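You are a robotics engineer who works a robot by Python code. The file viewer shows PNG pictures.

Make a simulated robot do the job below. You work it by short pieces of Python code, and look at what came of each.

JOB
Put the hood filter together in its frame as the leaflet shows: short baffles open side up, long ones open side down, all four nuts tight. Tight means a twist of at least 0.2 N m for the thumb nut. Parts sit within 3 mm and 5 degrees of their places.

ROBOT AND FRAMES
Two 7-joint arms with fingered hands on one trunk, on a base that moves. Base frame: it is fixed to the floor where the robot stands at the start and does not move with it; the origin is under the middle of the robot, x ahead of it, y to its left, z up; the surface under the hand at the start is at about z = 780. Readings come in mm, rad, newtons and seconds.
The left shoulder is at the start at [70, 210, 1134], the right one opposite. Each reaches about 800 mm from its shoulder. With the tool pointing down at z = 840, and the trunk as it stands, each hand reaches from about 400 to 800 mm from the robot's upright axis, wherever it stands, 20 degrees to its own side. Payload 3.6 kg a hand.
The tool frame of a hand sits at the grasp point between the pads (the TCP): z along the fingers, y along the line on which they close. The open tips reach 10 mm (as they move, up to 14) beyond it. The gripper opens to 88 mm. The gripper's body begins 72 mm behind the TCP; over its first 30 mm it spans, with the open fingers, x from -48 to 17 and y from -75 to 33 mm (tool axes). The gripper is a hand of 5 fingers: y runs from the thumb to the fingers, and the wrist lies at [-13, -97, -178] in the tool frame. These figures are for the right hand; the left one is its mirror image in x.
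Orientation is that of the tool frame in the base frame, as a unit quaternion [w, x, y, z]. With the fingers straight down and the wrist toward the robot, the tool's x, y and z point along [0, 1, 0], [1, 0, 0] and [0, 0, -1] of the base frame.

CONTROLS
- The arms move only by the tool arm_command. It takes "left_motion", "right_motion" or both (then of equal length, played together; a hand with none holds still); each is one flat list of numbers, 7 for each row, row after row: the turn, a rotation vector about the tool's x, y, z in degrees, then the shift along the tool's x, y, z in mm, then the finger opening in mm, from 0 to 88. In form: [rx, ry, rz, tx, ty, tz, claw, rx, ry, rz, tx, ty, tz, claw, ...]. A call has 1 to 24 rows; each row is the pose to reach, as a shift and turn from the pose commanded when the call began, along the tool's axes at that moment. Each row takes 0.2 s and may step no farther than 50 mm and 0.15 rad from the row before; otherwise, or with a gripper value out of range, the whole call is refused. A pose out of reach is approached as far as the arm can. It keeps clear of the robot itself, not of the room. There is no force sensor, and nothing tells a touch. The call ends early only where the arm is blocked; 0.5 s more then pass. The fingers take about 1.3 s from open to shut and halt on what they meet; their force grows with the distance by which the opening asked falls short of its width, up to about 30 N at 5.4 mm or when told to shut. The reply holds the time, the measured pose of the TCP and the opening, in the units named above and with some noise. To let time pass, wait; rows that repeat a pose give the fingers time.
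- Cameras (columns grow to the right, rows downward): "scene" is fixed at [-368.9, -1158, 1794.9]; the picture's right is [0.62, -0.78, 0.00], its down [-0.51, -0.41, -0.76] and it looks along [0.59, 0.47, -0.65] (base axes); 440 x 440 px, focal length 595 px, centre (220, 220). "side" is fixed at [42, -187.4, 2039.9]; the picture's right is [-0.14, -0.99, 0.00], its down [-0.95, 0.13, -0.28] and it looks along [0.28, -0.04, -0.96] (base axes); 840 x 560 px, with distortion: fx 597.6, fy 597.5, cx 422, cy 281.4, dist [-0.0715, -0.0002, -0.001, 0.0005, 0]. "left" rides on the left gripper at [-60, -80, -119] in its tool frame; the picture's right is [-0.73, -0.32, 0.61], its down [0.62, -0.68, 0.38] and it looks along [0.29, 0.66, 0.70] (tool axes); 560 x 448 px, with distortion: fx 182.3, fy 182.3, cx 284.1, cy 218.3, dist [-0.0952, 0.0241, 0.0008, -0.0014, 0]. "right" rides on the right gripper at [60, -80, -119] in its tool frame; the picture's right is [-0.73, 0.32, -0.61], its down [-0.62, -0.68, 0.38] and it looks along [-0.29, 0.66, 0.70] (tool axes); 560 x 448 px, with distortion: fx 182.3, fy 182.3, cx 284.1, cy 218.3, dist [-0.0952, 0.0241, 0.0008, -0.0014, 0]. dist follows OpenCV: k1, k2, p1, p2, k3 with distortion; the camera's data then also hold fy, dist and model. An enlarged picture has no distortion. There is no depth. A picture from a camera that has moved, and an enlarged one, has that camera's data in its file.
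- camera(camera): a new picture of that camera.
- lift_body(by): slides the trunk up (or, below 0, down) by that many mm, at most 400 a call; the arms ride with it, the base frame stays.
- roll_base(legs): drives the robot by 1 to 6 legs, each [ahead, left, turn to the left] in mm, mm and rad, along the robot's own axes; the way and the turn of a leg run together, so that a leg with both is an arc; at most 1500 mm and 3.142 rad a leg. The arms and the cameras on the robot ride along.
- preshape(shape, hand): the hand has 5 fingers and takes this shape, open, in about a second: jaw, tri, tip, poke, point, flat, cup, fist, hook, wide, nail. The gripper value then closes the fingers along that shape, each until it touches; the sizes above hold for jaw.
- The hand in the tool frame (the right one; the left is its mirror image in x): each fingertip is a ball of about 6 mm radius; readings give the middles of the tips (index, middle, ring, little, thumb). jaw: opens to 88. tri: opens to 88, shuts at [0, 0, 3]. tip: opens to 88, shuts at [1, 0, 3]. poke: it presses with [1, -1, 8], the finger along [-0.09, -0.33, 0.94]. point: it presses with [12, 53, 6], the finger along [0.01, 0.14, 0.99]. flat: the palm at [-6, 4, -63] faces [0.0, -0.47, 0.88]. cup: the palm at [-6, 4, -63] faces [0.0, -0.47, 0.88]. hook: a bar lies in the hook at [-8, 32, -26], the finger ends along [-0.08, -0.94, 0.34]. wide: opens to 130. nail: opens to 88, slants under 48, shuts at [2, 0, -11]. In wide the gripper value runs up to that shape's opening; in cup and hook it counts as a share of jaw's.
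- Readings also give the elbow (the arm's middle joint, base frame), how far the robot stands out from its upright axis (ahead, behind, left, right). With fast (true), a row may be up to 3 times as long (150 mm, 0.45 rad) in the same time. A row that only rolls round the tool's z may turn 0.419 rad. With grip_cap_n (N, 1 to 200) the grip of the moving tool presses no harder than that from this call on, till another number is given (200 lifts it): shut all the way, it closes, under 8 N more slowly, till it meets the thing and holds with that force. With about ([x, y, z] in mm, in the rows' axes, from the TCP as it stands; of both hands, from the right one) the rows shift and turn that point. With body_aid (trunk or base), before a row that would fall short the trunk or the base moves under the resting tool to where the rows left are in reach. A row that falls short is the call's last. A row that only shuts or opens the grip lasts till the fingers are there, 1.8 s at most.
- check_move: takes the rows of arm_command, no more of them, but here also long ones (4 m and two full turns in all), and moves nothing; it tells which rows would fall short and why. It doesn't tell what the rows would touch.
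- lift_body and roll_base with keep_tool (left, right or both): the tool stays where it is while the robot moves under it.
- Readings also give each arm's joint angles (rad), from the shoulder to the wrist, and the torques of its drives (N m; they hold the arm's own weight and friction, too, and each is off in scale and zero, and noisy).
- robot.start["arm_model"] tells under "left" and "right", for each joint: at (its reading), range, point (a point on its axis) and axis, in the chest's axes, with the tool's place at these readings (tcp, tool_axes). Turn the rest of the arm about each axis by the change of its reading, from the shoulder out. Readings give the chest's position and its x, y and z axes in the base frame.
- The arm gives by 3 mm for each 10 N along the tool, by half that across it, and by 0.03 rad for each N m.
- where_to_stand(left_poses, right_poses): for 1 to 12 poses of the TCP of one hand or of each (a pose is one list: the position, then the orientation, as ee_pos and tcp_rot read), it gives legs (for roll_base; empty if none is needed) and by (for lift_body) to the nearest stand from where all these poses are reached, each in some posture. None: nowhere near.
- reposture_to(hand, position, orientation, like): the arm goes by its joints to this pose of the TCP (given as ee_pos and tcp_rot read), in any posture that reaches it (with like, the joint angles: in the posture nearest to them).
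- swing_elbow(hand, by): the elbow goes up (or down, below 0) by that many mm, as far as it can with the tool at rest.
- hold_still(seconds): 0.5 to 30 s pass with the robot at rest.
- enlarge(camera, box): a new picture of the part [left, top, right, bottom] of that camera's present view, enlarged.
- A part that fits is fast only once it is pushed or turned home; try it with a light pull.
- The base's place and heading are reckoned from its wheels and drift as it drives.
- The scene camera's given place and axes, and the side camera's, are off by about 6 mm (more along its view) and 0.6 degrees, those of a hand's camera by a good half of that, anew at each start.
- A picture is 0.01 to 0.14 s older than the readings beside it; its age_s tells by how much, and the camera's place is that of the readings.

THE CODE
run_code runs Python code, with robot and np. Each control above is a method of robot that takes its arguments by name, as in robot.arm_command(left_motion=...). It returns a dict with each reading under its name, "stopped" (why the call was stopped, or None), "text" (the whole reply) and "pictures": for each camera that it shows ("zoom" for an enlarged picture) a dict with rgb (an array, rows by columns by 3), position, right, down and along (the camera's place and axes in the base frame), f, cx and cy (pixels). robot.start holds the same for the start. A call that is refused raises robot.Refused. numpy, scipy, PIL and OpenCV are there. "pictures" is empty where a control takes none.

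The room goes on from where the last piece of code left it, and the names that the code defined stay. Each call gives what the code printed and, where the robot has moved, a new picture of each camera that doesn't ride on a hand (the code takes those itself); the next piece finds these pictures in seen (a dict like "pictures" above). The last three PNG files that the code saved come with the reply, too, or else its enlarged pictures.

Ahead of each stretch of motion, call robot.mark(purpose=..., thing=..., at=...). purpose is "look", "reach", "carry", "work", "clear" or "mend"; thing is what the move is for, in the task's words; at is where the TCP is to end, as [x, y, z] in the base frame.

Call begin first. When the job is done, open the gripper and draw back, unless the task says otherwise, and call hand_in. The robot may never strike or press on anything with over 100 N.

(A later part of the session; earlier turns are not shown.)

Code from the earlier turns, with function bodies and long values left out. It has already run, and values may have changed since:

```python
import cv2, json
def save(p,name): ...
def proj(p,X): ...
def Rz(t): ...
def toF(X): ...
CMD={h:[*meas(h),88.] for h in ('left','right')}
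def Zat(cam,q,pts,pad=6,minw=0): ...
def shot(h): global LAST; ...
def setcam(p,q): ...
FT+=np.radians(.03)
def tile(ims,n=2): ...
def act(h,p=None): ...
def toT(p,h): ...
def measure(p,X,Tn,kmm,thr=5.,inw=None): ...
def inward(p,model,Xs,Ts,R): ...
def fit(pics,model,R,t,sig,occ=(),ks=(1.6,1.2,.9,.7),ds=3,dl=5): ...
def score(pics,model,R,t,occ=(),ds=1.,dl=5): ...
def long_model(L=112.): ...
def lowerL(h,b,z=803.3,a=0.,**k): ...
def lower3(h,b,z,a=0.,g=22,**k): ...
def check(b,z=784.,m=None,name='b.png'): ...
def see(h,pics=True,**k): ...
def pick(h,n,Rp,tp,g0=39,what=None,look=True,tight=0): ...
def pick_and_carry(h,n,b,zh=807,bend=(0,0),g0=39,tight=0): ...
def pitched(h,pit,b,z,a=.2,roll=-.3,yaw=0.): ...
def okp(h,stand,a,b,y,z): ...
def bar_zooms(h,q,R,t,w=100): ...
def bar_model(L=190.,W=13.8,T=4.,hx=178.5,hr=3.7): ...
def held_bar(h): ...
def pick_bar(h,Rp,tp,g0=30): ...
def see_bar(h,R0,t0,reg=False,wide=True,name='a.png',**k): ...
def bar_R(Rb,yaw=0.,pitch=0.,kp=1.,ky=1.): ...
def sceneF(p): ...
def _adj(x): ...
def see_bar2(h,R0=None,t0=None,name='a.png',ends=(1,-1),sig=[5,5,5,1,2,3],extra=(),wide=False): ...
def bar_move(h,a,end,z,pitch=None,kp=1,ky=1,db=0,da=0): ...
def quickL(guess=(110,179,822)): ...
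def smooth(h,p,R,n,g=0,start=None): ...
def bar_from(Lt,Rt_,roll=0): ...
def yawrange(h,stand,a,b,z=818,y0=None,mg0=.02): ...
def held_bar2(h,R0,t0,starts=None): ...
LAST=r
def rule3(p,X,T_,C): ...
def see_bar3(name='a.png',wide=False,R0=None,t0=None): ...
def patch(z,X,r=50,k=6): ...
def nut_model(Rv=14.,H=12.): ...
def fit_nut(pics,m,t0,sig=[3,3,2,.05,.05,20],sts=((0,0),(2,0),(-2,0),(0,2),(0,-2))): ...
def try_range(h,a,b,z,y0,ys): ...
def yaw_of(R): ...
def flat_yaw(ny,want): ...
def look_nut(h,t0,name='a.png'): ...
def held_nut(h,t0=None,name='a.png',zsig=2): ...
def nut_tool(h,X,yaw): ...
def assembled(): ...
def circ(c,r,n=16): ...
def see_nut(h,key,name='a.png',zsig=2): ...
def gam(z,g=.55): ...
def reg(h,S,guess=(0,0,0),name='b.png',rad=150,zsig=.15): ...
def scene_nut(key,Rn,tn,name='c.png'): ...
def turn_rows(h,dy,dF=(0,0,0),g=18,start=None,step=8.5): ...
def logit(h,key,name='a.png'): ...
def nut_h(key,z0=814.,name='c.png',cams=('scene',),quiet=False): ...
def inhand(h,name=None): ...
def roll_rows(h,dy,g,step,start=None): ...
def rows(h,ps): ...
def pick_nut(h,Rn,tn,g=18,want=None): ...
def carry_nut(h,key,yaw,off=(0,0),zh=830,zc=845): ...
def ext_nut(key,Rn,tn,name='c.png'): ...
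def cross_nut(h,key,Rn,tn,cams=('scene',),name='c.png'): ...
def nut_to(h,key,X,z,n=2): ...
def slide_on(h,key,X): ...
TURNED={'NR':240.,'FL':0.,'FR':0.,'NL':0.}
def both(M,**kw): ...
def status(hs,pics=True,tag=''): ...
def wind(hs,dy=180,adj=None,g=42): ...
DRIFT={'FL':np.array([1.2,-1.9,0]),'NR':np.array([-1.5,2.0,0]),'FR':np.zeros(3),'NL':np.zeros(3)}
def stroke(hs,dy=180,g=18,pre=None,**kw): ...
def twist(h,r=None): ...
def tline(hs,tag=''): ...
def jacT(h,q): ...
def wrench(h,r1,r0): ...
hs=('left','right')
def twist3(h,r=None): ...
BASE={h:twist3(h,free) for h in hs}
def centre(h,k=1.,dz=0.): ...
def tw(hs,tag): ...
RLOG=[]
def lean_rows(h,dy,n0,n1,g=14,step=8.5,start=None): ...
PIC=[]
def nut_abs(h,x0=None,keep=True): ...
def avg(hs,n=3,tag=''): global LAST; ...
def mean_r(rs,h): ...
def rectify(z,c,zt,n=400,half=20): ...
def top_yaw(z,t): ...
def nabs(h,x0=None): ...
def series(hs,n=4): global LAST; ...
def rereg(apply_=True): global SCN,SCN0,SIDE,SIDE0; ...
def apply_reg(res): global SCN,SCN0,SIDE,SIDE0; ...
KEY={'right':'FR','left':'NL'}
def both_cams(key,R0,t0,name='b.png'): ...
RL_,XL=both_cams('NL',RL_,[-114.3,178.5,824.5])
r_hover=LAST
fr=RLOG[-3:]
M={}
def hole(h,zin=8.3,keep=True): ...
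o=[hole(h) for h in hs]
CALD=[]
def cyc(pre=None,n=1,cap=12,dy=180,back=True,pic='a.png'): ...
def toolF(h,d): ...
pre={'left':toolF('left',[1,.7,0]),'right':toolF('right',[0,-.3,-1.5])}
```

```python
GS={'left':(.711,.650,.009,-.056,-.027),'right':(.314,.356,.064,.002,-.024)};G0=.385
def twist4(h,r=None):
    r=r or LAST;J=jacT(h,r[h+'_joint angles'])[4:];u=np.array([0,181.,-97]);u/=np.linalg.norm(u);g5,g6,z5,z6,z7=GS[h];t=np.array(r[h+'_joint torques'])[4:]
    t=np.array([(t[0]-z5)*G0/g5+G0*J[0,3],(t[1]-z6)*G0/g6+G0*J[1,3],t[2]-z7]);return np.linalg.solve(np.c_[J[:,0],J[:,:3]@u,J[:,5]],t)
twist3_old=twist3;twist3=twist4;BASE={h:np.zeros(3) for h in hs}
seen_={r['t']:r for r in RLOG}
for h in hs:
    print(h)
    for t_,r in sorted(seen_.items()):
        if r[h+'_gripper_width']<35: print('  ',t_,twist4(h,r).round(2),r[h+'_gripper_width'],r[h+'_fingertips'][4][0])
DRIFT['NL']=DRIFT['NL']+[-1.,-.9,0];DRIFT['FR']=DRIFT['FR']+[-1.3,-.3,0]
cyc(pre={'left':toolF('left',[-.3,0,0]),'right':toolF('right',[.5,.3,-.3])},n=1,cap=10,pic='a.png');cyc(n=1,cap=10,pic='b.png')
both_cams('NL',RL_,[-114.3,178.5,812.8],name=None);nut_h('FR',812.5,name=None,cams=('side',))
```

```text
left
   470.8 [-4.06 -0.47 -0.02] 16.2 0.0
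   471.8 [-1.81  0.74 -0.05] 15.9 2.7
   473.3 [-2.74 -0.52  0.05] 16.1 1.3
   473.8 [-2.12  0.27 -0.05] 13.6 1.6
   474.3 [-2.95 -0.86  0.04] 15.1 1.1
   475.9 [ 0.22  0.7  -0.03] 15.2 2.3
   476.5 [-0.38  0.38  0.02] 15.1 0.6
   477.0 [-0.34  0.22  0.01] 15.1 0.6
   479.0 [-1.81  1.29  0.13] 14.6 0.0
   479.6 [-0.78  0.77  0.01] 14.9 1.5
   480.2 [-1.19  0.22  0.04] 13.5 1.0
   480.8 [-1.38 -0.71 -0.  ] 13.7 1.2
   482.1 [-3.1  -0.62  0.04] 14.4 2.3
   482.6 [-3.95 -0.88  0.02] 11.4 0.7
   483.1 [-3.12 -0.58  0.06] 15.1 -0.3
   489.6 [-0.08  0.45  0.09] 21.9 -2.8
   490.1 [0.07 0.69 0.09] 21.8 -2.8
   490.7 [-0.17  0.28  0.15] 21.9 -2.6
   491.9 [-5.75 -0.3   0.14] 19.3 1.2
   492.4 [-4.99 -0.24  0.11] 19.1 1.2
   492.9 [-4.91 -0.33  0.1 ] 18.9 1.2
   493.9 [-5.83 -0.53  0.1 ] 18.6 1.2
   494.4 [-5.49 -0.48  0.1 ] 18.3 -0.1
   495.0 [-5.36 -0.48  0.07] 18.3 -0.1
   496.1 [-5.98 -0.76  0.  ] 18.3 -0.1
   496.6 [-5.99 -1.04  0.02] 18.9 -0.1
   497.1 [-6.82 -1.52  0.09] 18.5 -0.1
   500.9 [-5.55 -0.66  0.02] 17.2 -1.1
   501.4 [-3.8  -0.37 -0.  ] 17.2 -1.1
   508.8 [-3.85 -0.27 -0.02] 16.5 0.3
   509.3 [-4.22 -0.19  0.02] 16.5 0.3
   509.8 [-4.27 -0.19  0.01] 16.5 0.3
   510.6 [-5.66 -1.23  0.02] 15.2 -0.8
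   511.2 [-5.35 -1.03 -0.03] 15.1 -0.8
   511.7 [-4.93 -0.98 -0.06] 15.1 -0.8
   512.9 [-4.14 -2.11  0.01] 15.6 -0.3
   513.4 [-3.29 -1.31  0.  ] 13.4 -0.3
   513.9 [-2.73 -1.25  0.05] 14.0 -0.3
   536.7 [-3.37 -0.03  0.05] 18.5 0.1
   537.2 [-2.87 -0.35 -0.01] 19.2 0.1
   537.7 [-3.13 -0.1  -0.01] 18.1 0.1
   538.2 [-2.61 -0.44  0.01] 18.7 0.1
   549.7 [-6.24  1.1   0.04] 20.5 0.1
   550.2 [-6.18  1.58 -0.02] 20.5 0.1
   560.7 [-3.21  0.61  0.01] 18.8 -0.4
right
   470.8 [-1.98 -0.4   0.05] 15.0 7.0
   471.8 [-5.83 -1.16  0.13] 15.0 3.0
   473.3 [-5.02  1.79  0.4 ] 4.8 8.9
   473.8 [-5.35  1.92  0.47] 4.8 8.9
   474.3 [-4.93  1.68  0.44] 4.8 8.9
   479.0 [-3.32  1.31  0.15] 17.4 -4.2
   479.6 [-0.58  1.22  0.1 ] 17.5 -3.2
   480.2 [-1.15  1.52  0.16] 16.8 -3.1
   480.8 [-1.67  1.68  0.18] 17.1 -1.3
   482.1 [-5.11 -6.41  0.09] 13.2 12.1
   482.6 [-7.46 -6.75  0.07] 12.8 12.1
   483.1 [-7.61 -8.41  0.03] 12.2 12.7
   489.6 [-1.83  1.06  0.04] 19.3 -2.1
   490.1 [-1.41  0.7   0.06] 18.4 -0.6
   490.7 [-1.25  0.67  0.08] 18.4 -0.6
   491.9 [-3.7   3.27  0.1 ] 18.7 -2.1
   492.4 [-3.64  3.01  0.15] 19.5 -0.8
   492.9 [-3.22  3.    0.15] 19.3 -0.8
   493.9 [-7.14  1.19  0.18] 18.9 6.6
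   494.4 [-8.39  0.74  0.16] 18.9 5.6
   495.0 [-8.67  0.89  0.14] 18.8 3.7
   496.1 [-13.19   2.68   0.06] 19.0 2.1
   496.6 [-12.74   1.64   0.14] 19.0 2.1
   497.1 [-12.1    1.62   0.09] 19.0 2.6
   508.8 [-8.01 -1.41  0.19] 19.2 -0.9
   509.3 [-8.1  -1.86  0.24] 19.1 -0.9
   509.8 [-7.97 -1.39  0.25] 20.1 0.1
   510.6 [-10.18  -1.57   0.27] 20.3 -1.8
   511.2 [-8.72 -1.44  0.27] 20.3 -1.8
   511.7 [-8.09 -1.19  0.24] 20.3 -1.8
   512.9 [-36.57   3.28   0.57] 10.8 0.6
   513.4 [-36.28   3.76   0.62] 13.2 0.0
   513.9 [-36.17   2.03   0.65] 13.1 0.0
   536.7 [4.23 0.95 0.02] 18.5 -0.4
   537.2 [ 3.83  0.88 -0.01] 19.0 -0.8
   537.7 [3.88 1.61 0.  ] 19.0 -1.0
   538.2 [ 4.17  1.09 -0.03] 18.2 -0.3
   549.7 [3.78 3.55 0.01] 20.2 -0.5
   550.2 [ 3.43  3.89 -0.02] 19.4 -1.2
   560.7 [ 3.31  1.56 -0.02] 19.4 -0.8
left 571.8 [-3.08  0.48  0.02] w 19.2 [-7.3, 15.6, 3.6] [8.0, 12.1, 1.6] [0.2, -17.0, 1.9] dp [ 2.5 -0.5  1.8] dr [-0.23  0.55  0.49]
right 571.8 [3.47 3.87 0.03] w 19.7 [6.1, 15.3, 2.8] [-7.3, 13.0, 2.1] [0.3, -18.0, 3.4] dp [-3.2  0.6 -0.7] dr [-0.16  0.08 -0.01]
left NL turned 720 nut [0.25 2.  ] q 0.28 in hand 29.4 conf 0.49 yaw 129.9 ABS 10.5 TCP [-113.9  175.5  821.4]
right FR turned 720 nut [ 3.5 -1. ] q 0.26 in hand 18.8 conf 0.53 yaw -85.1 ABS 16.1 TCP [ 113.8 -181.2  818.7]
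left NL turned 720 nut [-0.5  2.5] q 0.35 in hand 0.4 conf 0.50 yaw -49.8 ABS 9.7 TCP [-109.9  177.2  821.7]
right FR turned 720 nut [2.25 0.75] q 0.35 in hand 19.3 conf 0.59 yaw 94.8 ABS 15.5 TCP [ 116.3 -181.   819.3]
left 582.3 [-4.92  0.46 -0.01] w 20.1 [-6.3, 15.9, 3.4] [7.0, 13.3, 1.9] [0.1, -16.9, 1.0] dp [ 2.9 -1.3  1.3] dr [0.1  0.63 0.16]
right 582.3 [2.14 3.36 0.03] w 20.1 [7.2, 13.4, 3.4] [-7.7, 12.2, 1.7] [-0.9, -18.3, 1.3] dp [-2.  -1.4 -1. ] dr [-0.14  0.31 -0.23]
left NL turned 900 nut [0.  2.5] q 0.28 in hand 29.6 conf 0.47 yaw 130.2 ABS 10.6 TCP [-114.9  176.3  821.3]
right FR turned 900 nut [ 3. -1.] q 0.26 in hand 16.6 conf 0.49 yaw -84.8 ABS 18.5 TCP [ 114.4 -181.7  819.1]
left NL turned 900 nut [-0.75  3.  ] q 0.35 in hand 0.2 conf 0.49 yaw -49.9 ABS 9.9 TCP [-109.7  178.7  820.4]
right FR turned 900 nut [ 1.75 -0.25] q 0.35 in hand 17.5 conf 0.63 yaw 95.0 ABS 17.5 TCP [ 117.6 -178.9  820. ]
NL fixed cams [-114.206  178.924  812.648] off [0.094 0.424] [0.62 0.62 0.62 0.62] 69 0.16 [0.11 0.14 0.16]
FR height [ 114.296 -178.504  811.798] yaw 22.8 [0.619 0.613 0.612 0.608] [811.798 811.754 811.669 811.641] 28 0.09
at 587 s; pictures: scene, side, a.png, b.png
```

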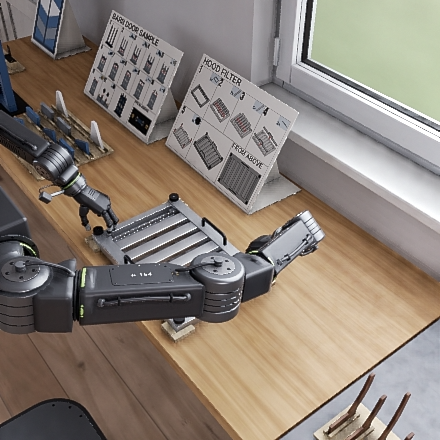

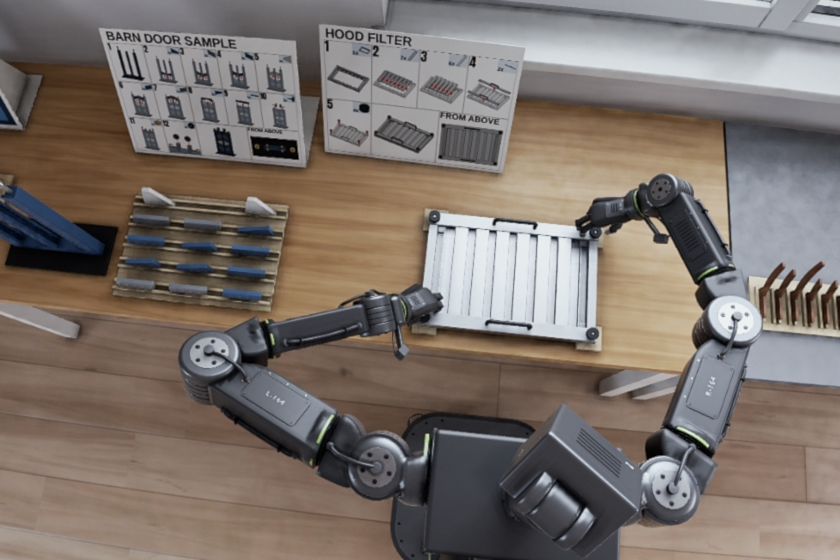

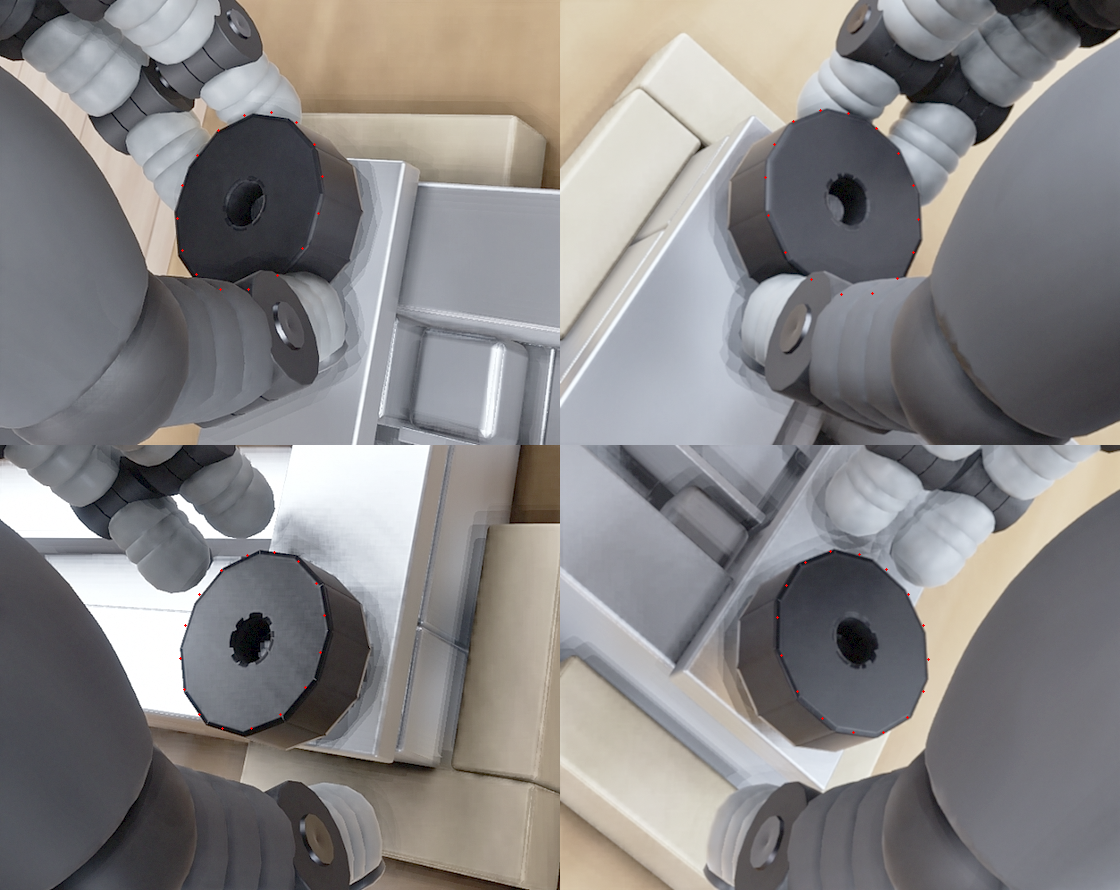

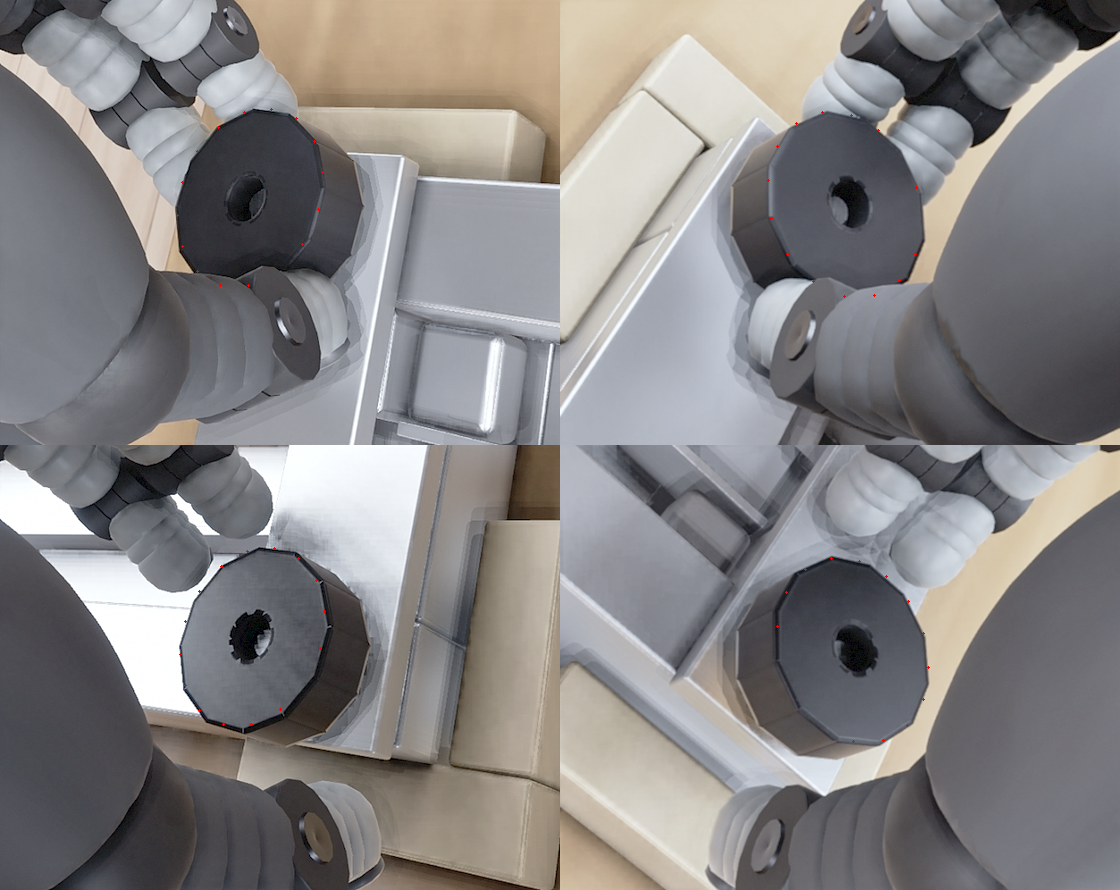

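```python
DRIFT['NL']=DRIFT['NL']+[-1.,-.9,0];DRIFT['FR']=DRIFT['FR']+[-1.1,1.1,0]
cyc(n=1,cap=8,pic='a.png');cyc(n=1,cap=8,pic='b.png')
both_cams('NL',RL_,[-114.3,178.5,811.7],name=None);nut_h('FR',811.5,name=None,cams=('side',))
```

```text
left 593.0 [-3.21 -0.03  0.  ] w 20.8 [-6.5, 15.4, 3.0] [8.4, 13.1, 1.7] [0.4, -16.2, 1.6] dp [ 2.3 -1.5  3. ] dr [-0.29  0.31  0.02]
right 593.0 [0.16 0.3  0.01] w 19.4 [8.6, 15.1, 4.2] [-7.5, 14.9, 2.3] [-0.3, -18.1, 2.6] dp [-1.   0.3 -0.6] dr [ 0.07  0.06 -0.01]
left NL turned 1080 nut [-0.25  2.75] q 0.28 in hand 27.0 conf 0.47 yaw 130.3 ABS 13.3 TCP [-115.6  173.6  820. ]
right FR turned 1080 nut [3.25 0.  ] q 0.28 in hand 14.9 conf 0.40 yaw -85.2 ABS 19.9 TCP [ 112.7 -180.3  818.8]
left NL turned 1080 nut [-0.5   2.75] q 0.35 in hand 27.8 conf 0.49 yaw -49.9 ABS 12.3 TCP [-109.9  177.5  819.8]
right FR turned 1080 nut [1.75 0.5 ] q 0.34 in hand 16.1 conf 0.60 yaw 94.9 ABS 18.8 TCP [ 118.  -181.   818.8]
left 603.5 [-3.19  1.06  0.05] w 19.7 [-7.4, 16.4, 4.4] [7.3, 13.6, 2.1] [0.7, -17.2, 1.9] dp [ 1.1 -1.1  1.9] dr [-0.02  0.13  0.16]
right 603.5 [ 2.09  3.47 -0.01] w 19.6 [8.0, 14.9, 3.0] [-8.0, 15.0, 1.5] [0.3, -17.4, 2.2] dp [-1.2 -0.3 -1. ] dr [ 0.09  0.29 -0.23]
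left NL turned 1260 nut [0.75 2.25] q 0.28 in hand 28.2 conf 0.48 yaw 130.2 ABS 12.0 TCP [-115.1  174.6  819.4]
right FR turned 1260 nut [3.25 0.25] q 0.25 in hand 17.3 conf 0.47 yaw -84.9 ABS 17.8 TCP [ 113.3 -181.4  819. ]
left NL turned 1260 nut [-1.5   2.25] q 0.35 in hand 28.2 conf 0.50 yaw -49.8 ABS 12.0 TCP [-108.5  176.6  819.4]
right FR turned 1260 nut [ 2.5 -0.5] q 0.34 in hand 17.4 conf 0.62 yaw 94.8 ABS 17.3 TCP [ 118.3 -179.   818.8]
NL fixed cams [-114.208  178.831  811.757] off [0.092 0.331] [0.6 0.6 0.6 0.6] 67 0.16 [0.1  0.12 0.15]
FR height [ 114.296 -178.504  810.848] yaw 24.2 [0.619 0.618 0.616 0.611] [810.848 810.819 810.782 810.747] 28 0.08
at 608 s; pictures: scene, side, a.png, b.png
```

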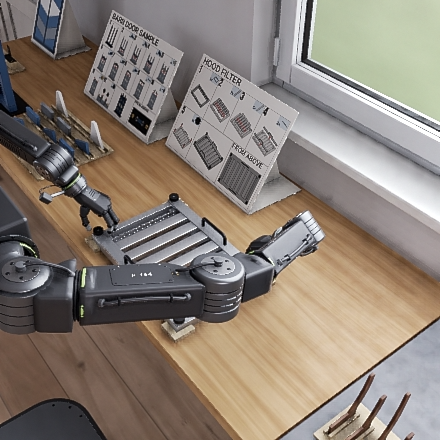

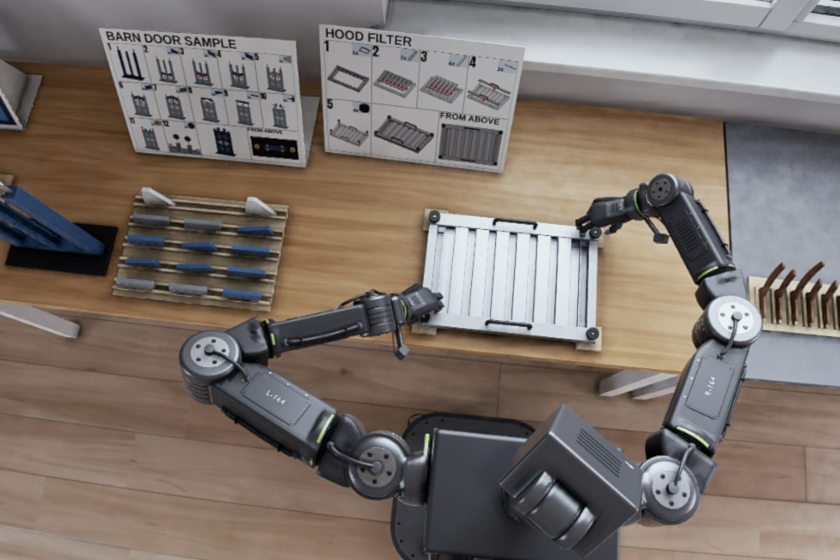

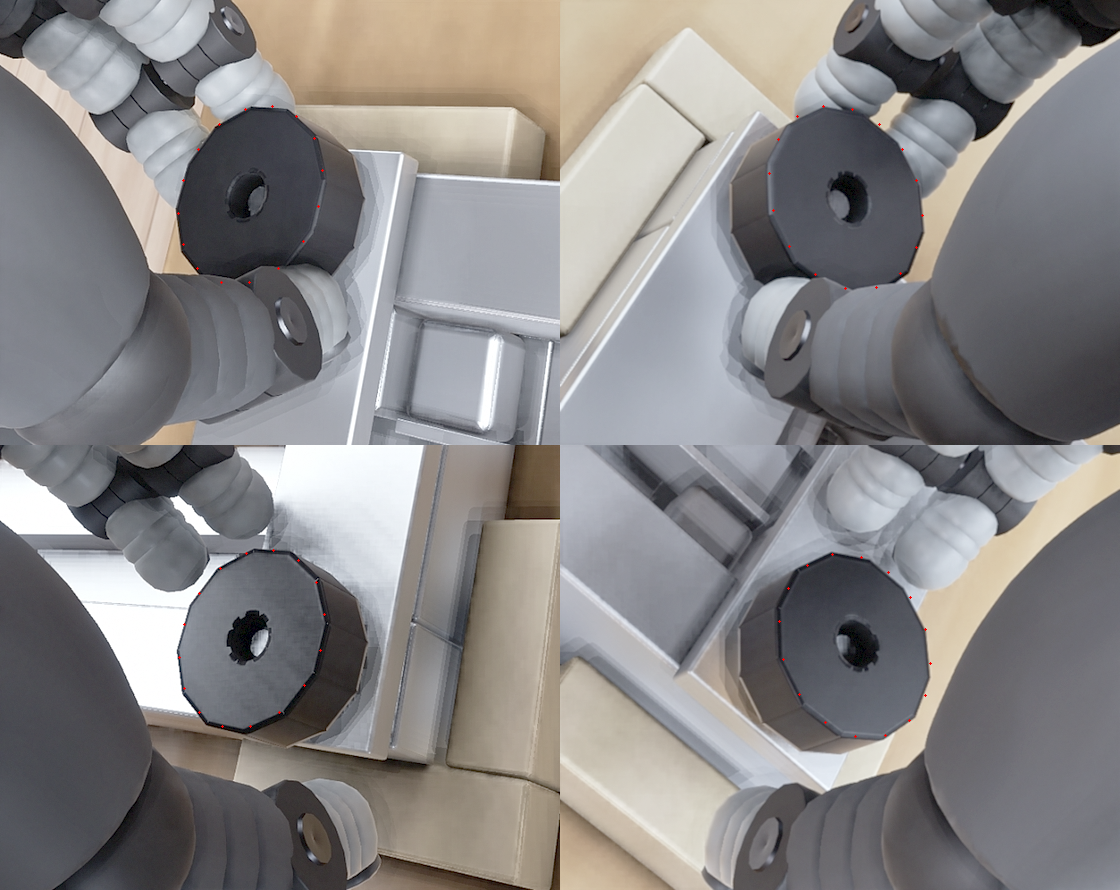

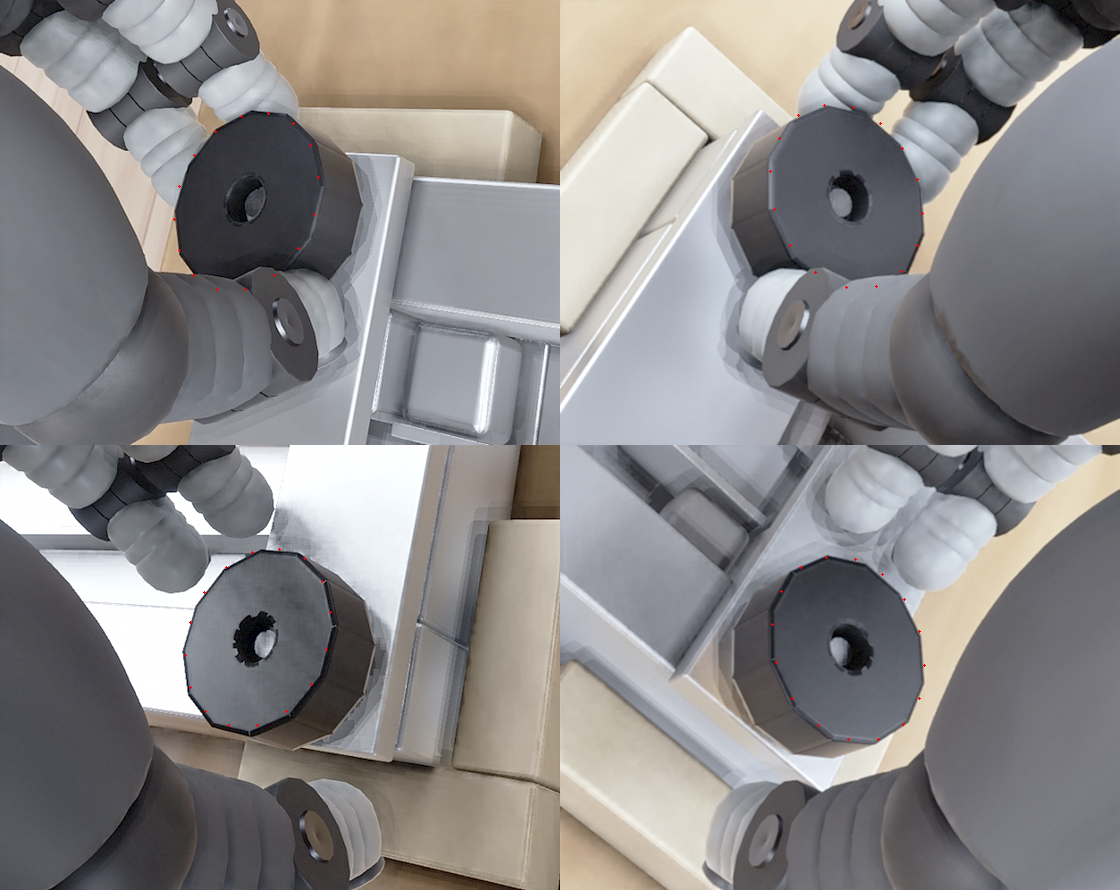

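```python
cyc(pre={'left':toolF('left',[-.6,-.3,0]),'right':toolF('right',[.6,-.3,-.5])},n=2,cap=4,pic='a.png')
both_cams('NL',RL_,[-114.3,178.5,811.2],name=None);nut_h('FR',810.5,name=None,cams=('side',))
```

```text
left 613.8 [0.08 0.41 0.03] w 19.3 [-7.5, 16.1, 4.2] [7.0, 14.7, 2.8] [-0.7, -16.6, 1.8] dp [ 0.8 -1.9  0.7] dr [0.01 0.02 0.16]
left 614.3 [0.1  0.25 0.02] w 19.3 [-7.5, 16.1, 4.2] [7.0, 14.7, 2.8] [-0.7, -16.6, 1.8] dp [ 0.8 -1.9  0.7] dr [0.01 0.02 0.02]
right 613.8 [ 0.5   0.86 -0.02] w 19.6 [6.8, 15.0, 3.1] [-7.9, 14.0, 3.1] [-1.8, -17.5, 3.2] dp [-1.2  0.3 -0.6] dr [ 0.41  0.04 -0.12]
right 614.3 [ 1.51  1.61 -0.02] w 19.2 [8.7, 15.0, 2.8] [-7.9, 14.0, 3.1] [-1.8, -17.5, 3.2] dp [-1.   0.5 -0.7] dr [ 0.4  -0.08 -0.23]
left NL turned 1440 nut [0.25 2.  ] q 0.28 in hand 17.7 conf 0.45 yaw 130.3 ABS 22.7 TCP [-114.4  174.5  820.2]
right FR turned 1440 nut [ 3.75 -0.25] q 0.27 in hand 7.5 conf 0.54 yaw -84.9 ABS 27.6 TCP [ 113.8 -181.3  817.7]
left NL turned 1440 nut [0.25 2.5 ] q 0.35 in hand 17.9 conf 0.50 yaw -49.9 ABS 22.2 TCP [-110.5  177.8  818.9]
right FR turned 1440 nut [1.5 0.5] q 0.33 in hand 8.2 conf 0.62 yaw 95.0 ABS 26.8 TCP [ 116.5 -181.4  818.5]
NL fixed cams [-114.237  178.593  811.546] off [0.063 0.093] [0.59 0.59 0.59 0.59] 66 0.13 [0.09 0.13 0.15]
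FR height [ 114.297 -178.503  810.394] yaw 3.5 [0.546 0.546 0.545 0.544] [810.394 810.312 810.342 810.359] 24 0.08
at 619 s; pictures: scene, side, a.png
```

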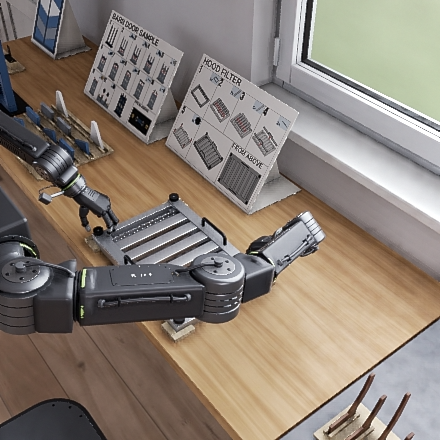

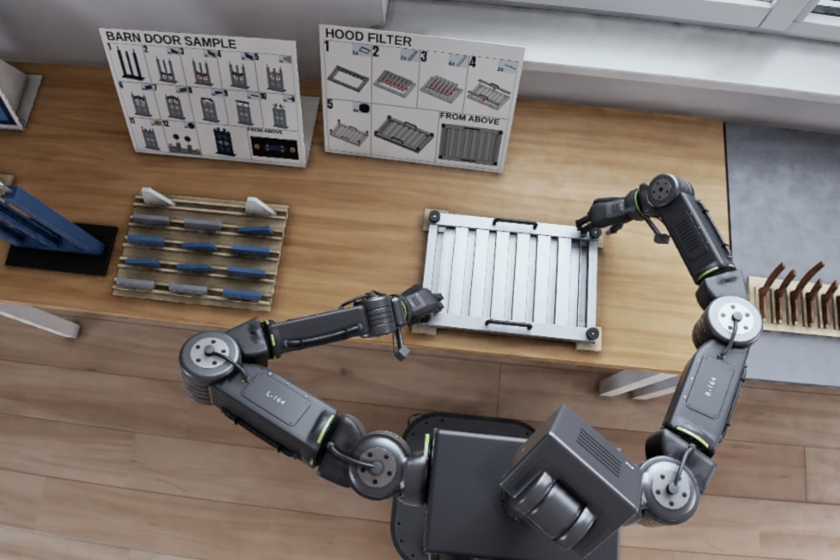

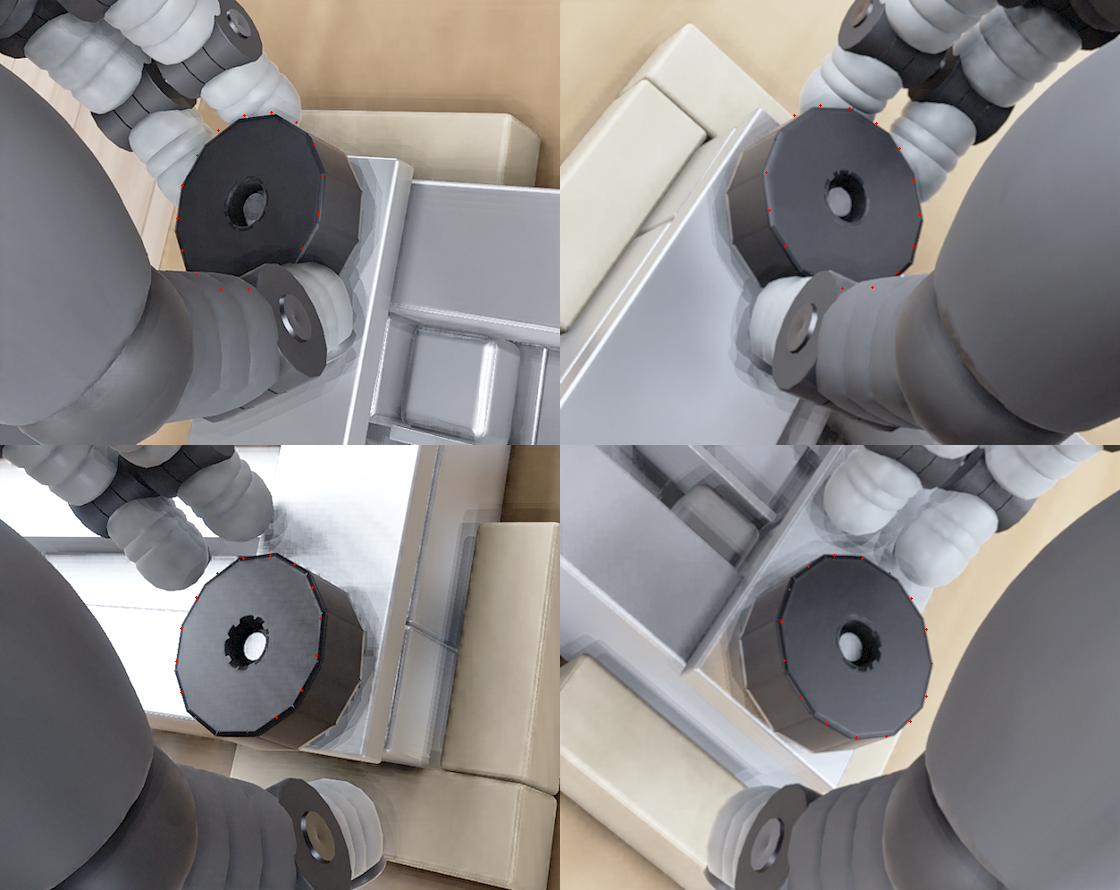

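```python
def notch_yaw(z,t):
    im=np.log(rectify(gam(z),t,t[2]-10.4,n=240,half=6).astype(np.float32).mean(2)+8);g=(np.arange(240)+.5)/20-6;X,Y=np.meshgrid(g,g)
    best=(0,0)
    for cx in np.arange(-.6,.61,.15):
        for cy in np.arange(-.6,.61,.15):
            r=np.hypot(X-cx,Y-cy);ok=(r>3.3)&(r<4.);ph=np.arctan2(Y-cy,X-cx)[ok];v=im[ok];s=((v-v.mean())*np.exp(8j*ph)).mean()
            if abs(s)>best[0]: best=(abs(s),np.degrees(np.angle(-s))/8%45)
    return best[1],best[0]
for k in PIC[-24:]:
    y,c=top_yaw(k[2],k[4]);n,a=notch_yaw(k[2],k[4]);print(k[0],k[1],'ABS30 %.1f'%((k[5]-y)%30),'ABS45 %.1f'%((k[5]-n)%45),'amp %.3f'%a)
def step(dy,close=False,cap=None,g=18,n=1,pre=None,stp=8.5,hh=None,pic='a.png'):
    hh=hh or hs;M={}
    for h in hh:
        p0,R0,_=CMD[h];d=dy[h] if isinstance(dy,dict) else dy
        if pre and h in pre: p0=p0+R0@np.array(pre[h],float)
        M[h]=([(p0,R0,CMD[h][2])] if pre else [])+([(p0,R0,g)]*2 if close else [])+turn_rows(h,-d,DRIFT[KEY[h]]*d/180,g=g,start=(p0,R0,g),step=stp);TURNED[KEY[h]]+=d
    both(M,**({'grip_cap_n':cap} if cap else {}));series(hh,n);o=[]
    for h in hh:
        o.append(hole(h));k=PIC[-1];nn,a=notch_yaw(k[2],k[4]);print('      ABS45 %.1f amp %.3f'%((k[5]-nn)%45,a))
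    if pic: save(tile([k[1] for k in o],len(o)),pic)
step(20,close=True,cap=4,n=2)
```

```text
left 560.7 ABS30 8.8 ABS45 22.4 amp 0.043
right 560.7 ABS30 15.2 ABS45 12.8 amp 0.060
left 565.8 ABS30 8.2 ABS45 0.5 amp 0.108
right 565.8 ABS30 14.4 ABS45 37.2 amp 0.058
left 571.8 ABS30 10.5 ABS45 26.0 amp 0.046
right 571.8 ABS30 16.1 ABS45 15.3 amp 0.053
left 576.3 ABS30 9.7 ABS45 3.6 amp 0.177
right 576.3 ABS30 15.5 ABS45 39.7 amp 0.050
left 582.3 ABS30 10.6 ABS45 26.6 amp 0.060
right 582.3 ABS30 18.5 ABS45 16.1 amp 0.062
left 586.8 ABS30 9.9 ABS45 26.8 amp 0.120
right 586.8 ABS30 17.5 ABS45 41.1 amp 0.069
left 593.0 ABS30 13.3 ABS45 26.5 amp 0.088
right 593.0 ABS30 19.9 ABS45 20.0 amp 0.080
left 597.5 ABS30 12.3 ABS45 7.3 amp 0.148
right 597.5 ABS30 18.8 ABS45 1.1 amp 0.060
left 603.5 ABS30 12.0 ABS45 12.4 amp 0.055
right 603.5 ABS30 17.8 ABS45 19.8 amp 0.077
left 608.0 ABS30 12.0 ABS45 28.8 amp 0.108
right 608.0 ABS30 17.3 ABS45 41.2 amp 0.074
left 614.3 ABS30 22.7 ABS45 43.3 amp 0.050
right 614.3 ABS30 27.6 ABS45 20.9 amp 0.066
left 619.0 ABS30 22.2 ABS45 19.0 amp 0.150
right 619.0 ABS30 26.8 ABS45 4.8 amp 0.074
left 621.4 [0.12 0.6  0.1 ] w 18.5 [-7.4, 13.7, 2.8] [8.3, 13.9, 3.1] [-1.1, -14.3, 1.7] dp [-0.5  2.5  2.4] dr [-0.41 -0.03  0.2 ]
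left 621.9 [-0.06  0.56  0.06] w 17.4 [-7.4, 13.7, 2.8] [8.3, 13.9, 3.1] [-0.6, -15.1, 2.6] dp [-0.3  2.6  2.1] dr [-0.2   0.22  0.2 ]
right 621.4 [ 0.04  0.53 -0.03] w 20.5 [8.3, 13.3, 2.9] [-7.8, 16.4, 3.0] [0.2, -13.5, 1.3] dp [ 1.9 -0.4 -0.8] dr [-0.45 -0.06  0.12]
right 621.9 [-0.4  -0.51 -0.02] w 18.3 [6.5, 13.9, 2.9] [-7.8, 16.4, 3.0] [0.2, -13.5, 1.3] dp [ 2.  -0.3 -1. ] dr [-0.48 -0.17 -0.13]
left NL turned 1460 nut [0.25 2.75] q 0.27 in hand 7.5 conf 0.50 yaw -69.8 ABS 12.7 TCP [-111.2  176.6  819.3]
      ABS45 9.6 amp 0.155
right FR turned 1460 nut [0.75 0.  ] q 0.26 in hand 18.8 conf 0.57 yaw 75.0 ABS 26.2 TCP [ 115.5 -180.4  818.7]
      ABS45 25.1 amp 0.094
at 622 s; pictures: scene, side, a.png
```

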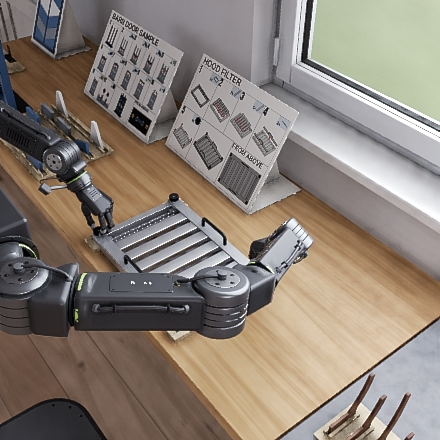

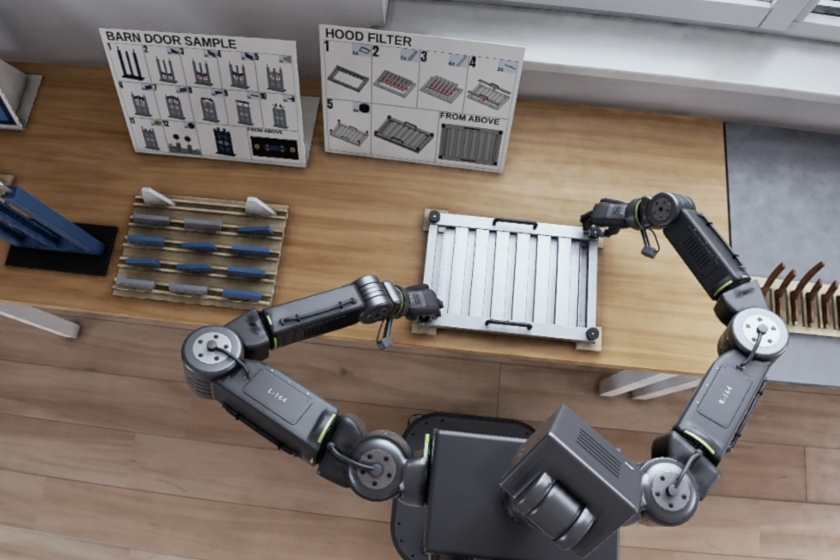

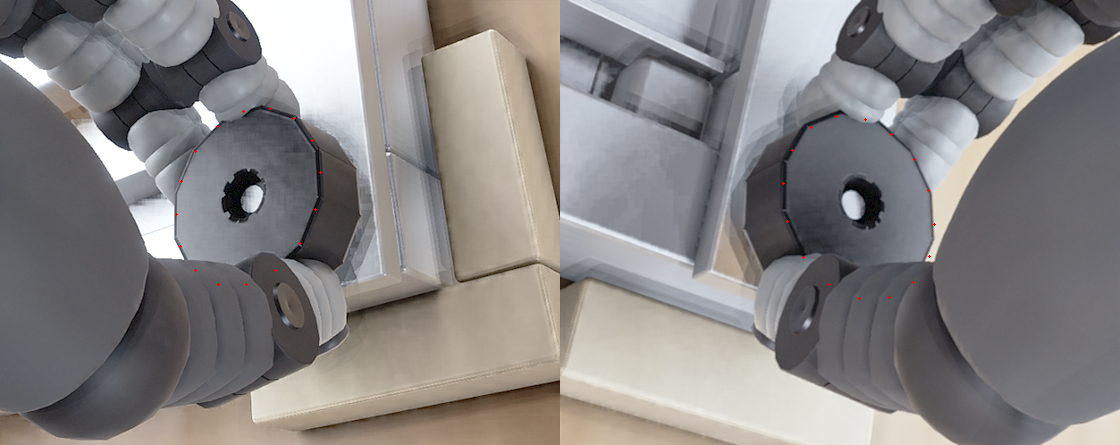

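```python
step(20,close=True,cap=12,g=15,n=3)
```

```text
left 623.9 [-0.38 -0.19 -0.03] w 14.6 [-7.4, 13.7, 2.8] [8.1, 11.9, 3.9] [-1.0, -14.2, 3.4] dp [1.  2.5 2.6] dr [-0.22  0.15  0.06]
left 624.5 [ 0.09 -0.5  -0.03] w 15.3 [-7.4, 14.1, 3.8] [8.6, 13.9, 2.7] [0.0, -14.3, 2.0] dp [0.7 2.5 2.6] dr [-0.22  0.15  0.06]
left 625.0 [-0.36 -0.04  0.  ] w 14.8 [-8.0, 13.3, 3.0] [7.7, 12.2, 3.0] [0.5, -12.9, 1.4] dp [0.7 2.5 2.8] dr [-0.11  0.13  0.06]
right 623.9 [-0.92  1.71 -0.01] w 14.6 [8.4, 13.2, 2.4] [-7.4, 12.6, 3.1] [-0.4, -11.3, 1.2] dp [ 1.4 -1.4 -1. ] dr [-0.56  0.08 -0.06]
right 624.5 [-1.39 -0.07  0.02] w 18.3 [7.2, 13.1, 3.3] [-8.2, 14.4, 2.2] [0.0, -14.7, 1.7] dp [ 1.4 -1.  -1.2] dr [-0.66  0.13 -0.27]
right 625.0 [-1.46  1.26  0.07] w 16.7 [8.2, 12.7, 3.0] [-7.0, 13.1, 3.0] [1.4, -11.7, 1.2] dp [-0.  -1.3 -0.1] dr [-0.62  0.23 -0.27]
left NL turned 1480 nut [1.25 4.25] q 0.27 in hand 20.6 conf 0.47 yaw -89.6 ABS 9.8 TCP [-110.5  177.2  818.1]
      ABS45 6.9 amp 0.129
right FR turned 1480 nut [1.5 1.5] q 0.22 in hand 18.2 conf 0.50 yaw 55.0 ABS 6.8 TCP [ 116.7 -181.6  818.1]
      ABS45 32.0 amp 0.117
at 625 s; pictures: scene, side, a.png
```

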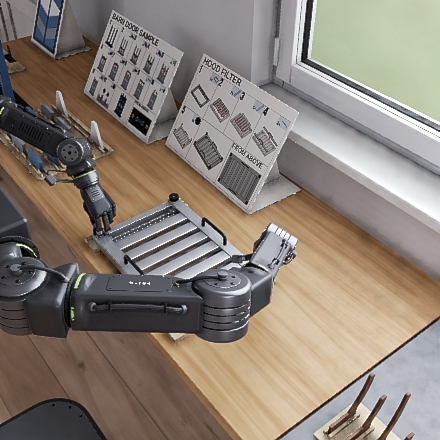

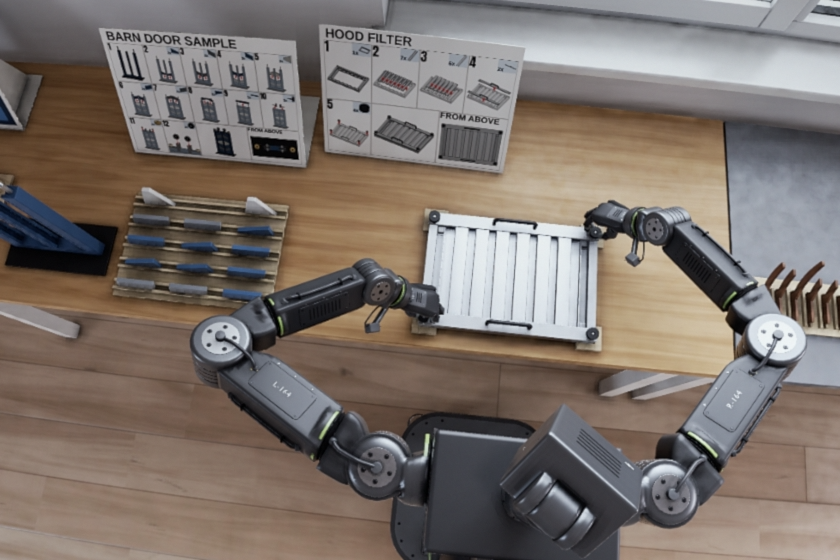

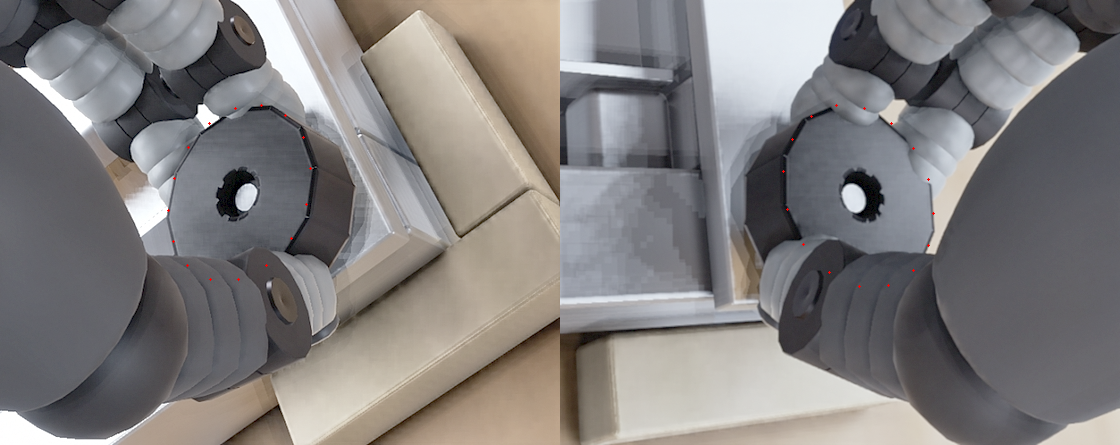

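```python
step(12,g=15,n=2)
save(tile([rectify(gam(k[2]),k[4],k[4][2]-10.4,half=16) for k in PIC[-8:][0::2]+PIC[-8:][1::2]],4),'b.png')
```

```text
left 626.9 [-0.94 -1.18  0.03] w 11.4 [-8.3, 13.6, 4.2] [7.3, 12.8, 2.3] [1.3, -14.0, 3.2] dp [1.1 2.2 2.4] dr [-0.09  0.02  0.05]
left 627.4 [-0.6  -1.04  0.01] w 13.4 [-6.5, 14.6, 4.1] [7.3, 12.8, 2.3] [2.6, -13.9, 3.1] dp [0.9 2.2 2.6] dr [-0.22 -0.06  0.05]
right 626.9 [ 2.45 -0.62 -0.08] w 13.0 [7.1, 12.8, 4.5] [-7.0, 13.1, 3.0] [-1.1, -13.6, 2.5] dp [-0.3  0.   0. ] dr [-0.59  0.3  -0.17]
right 627.4 [ 1.64 -0.49 -0.04] w 13.4 [7.1, 12.8, 4.5] [-8.2, 13.0, 3.1] [-0.8, -14.9, 3.7] dp [-0.3 -0.2  0.1] dr [-0.33  0.29 -0.07]
left NL turned 1492 nut [2.   3.25] q 0.30 in hand 23.2 conf 0.47 yaw -101.8 ABS 25.1 TCP [-112.7  176.2  818.7]
      ABS45 34.6 amp 0.119
right FR turned 1492 nut [ 1.25 -0.5 ] q 0.25 in hand 5.5 conf 0.47 yaw 43.1 ABS 7.6 TCP [ 116.3 -179.   818.2]
      ABS45 33.0 amp 0.117
at 627 s; pictures: scene, side, a.png, b.png
```

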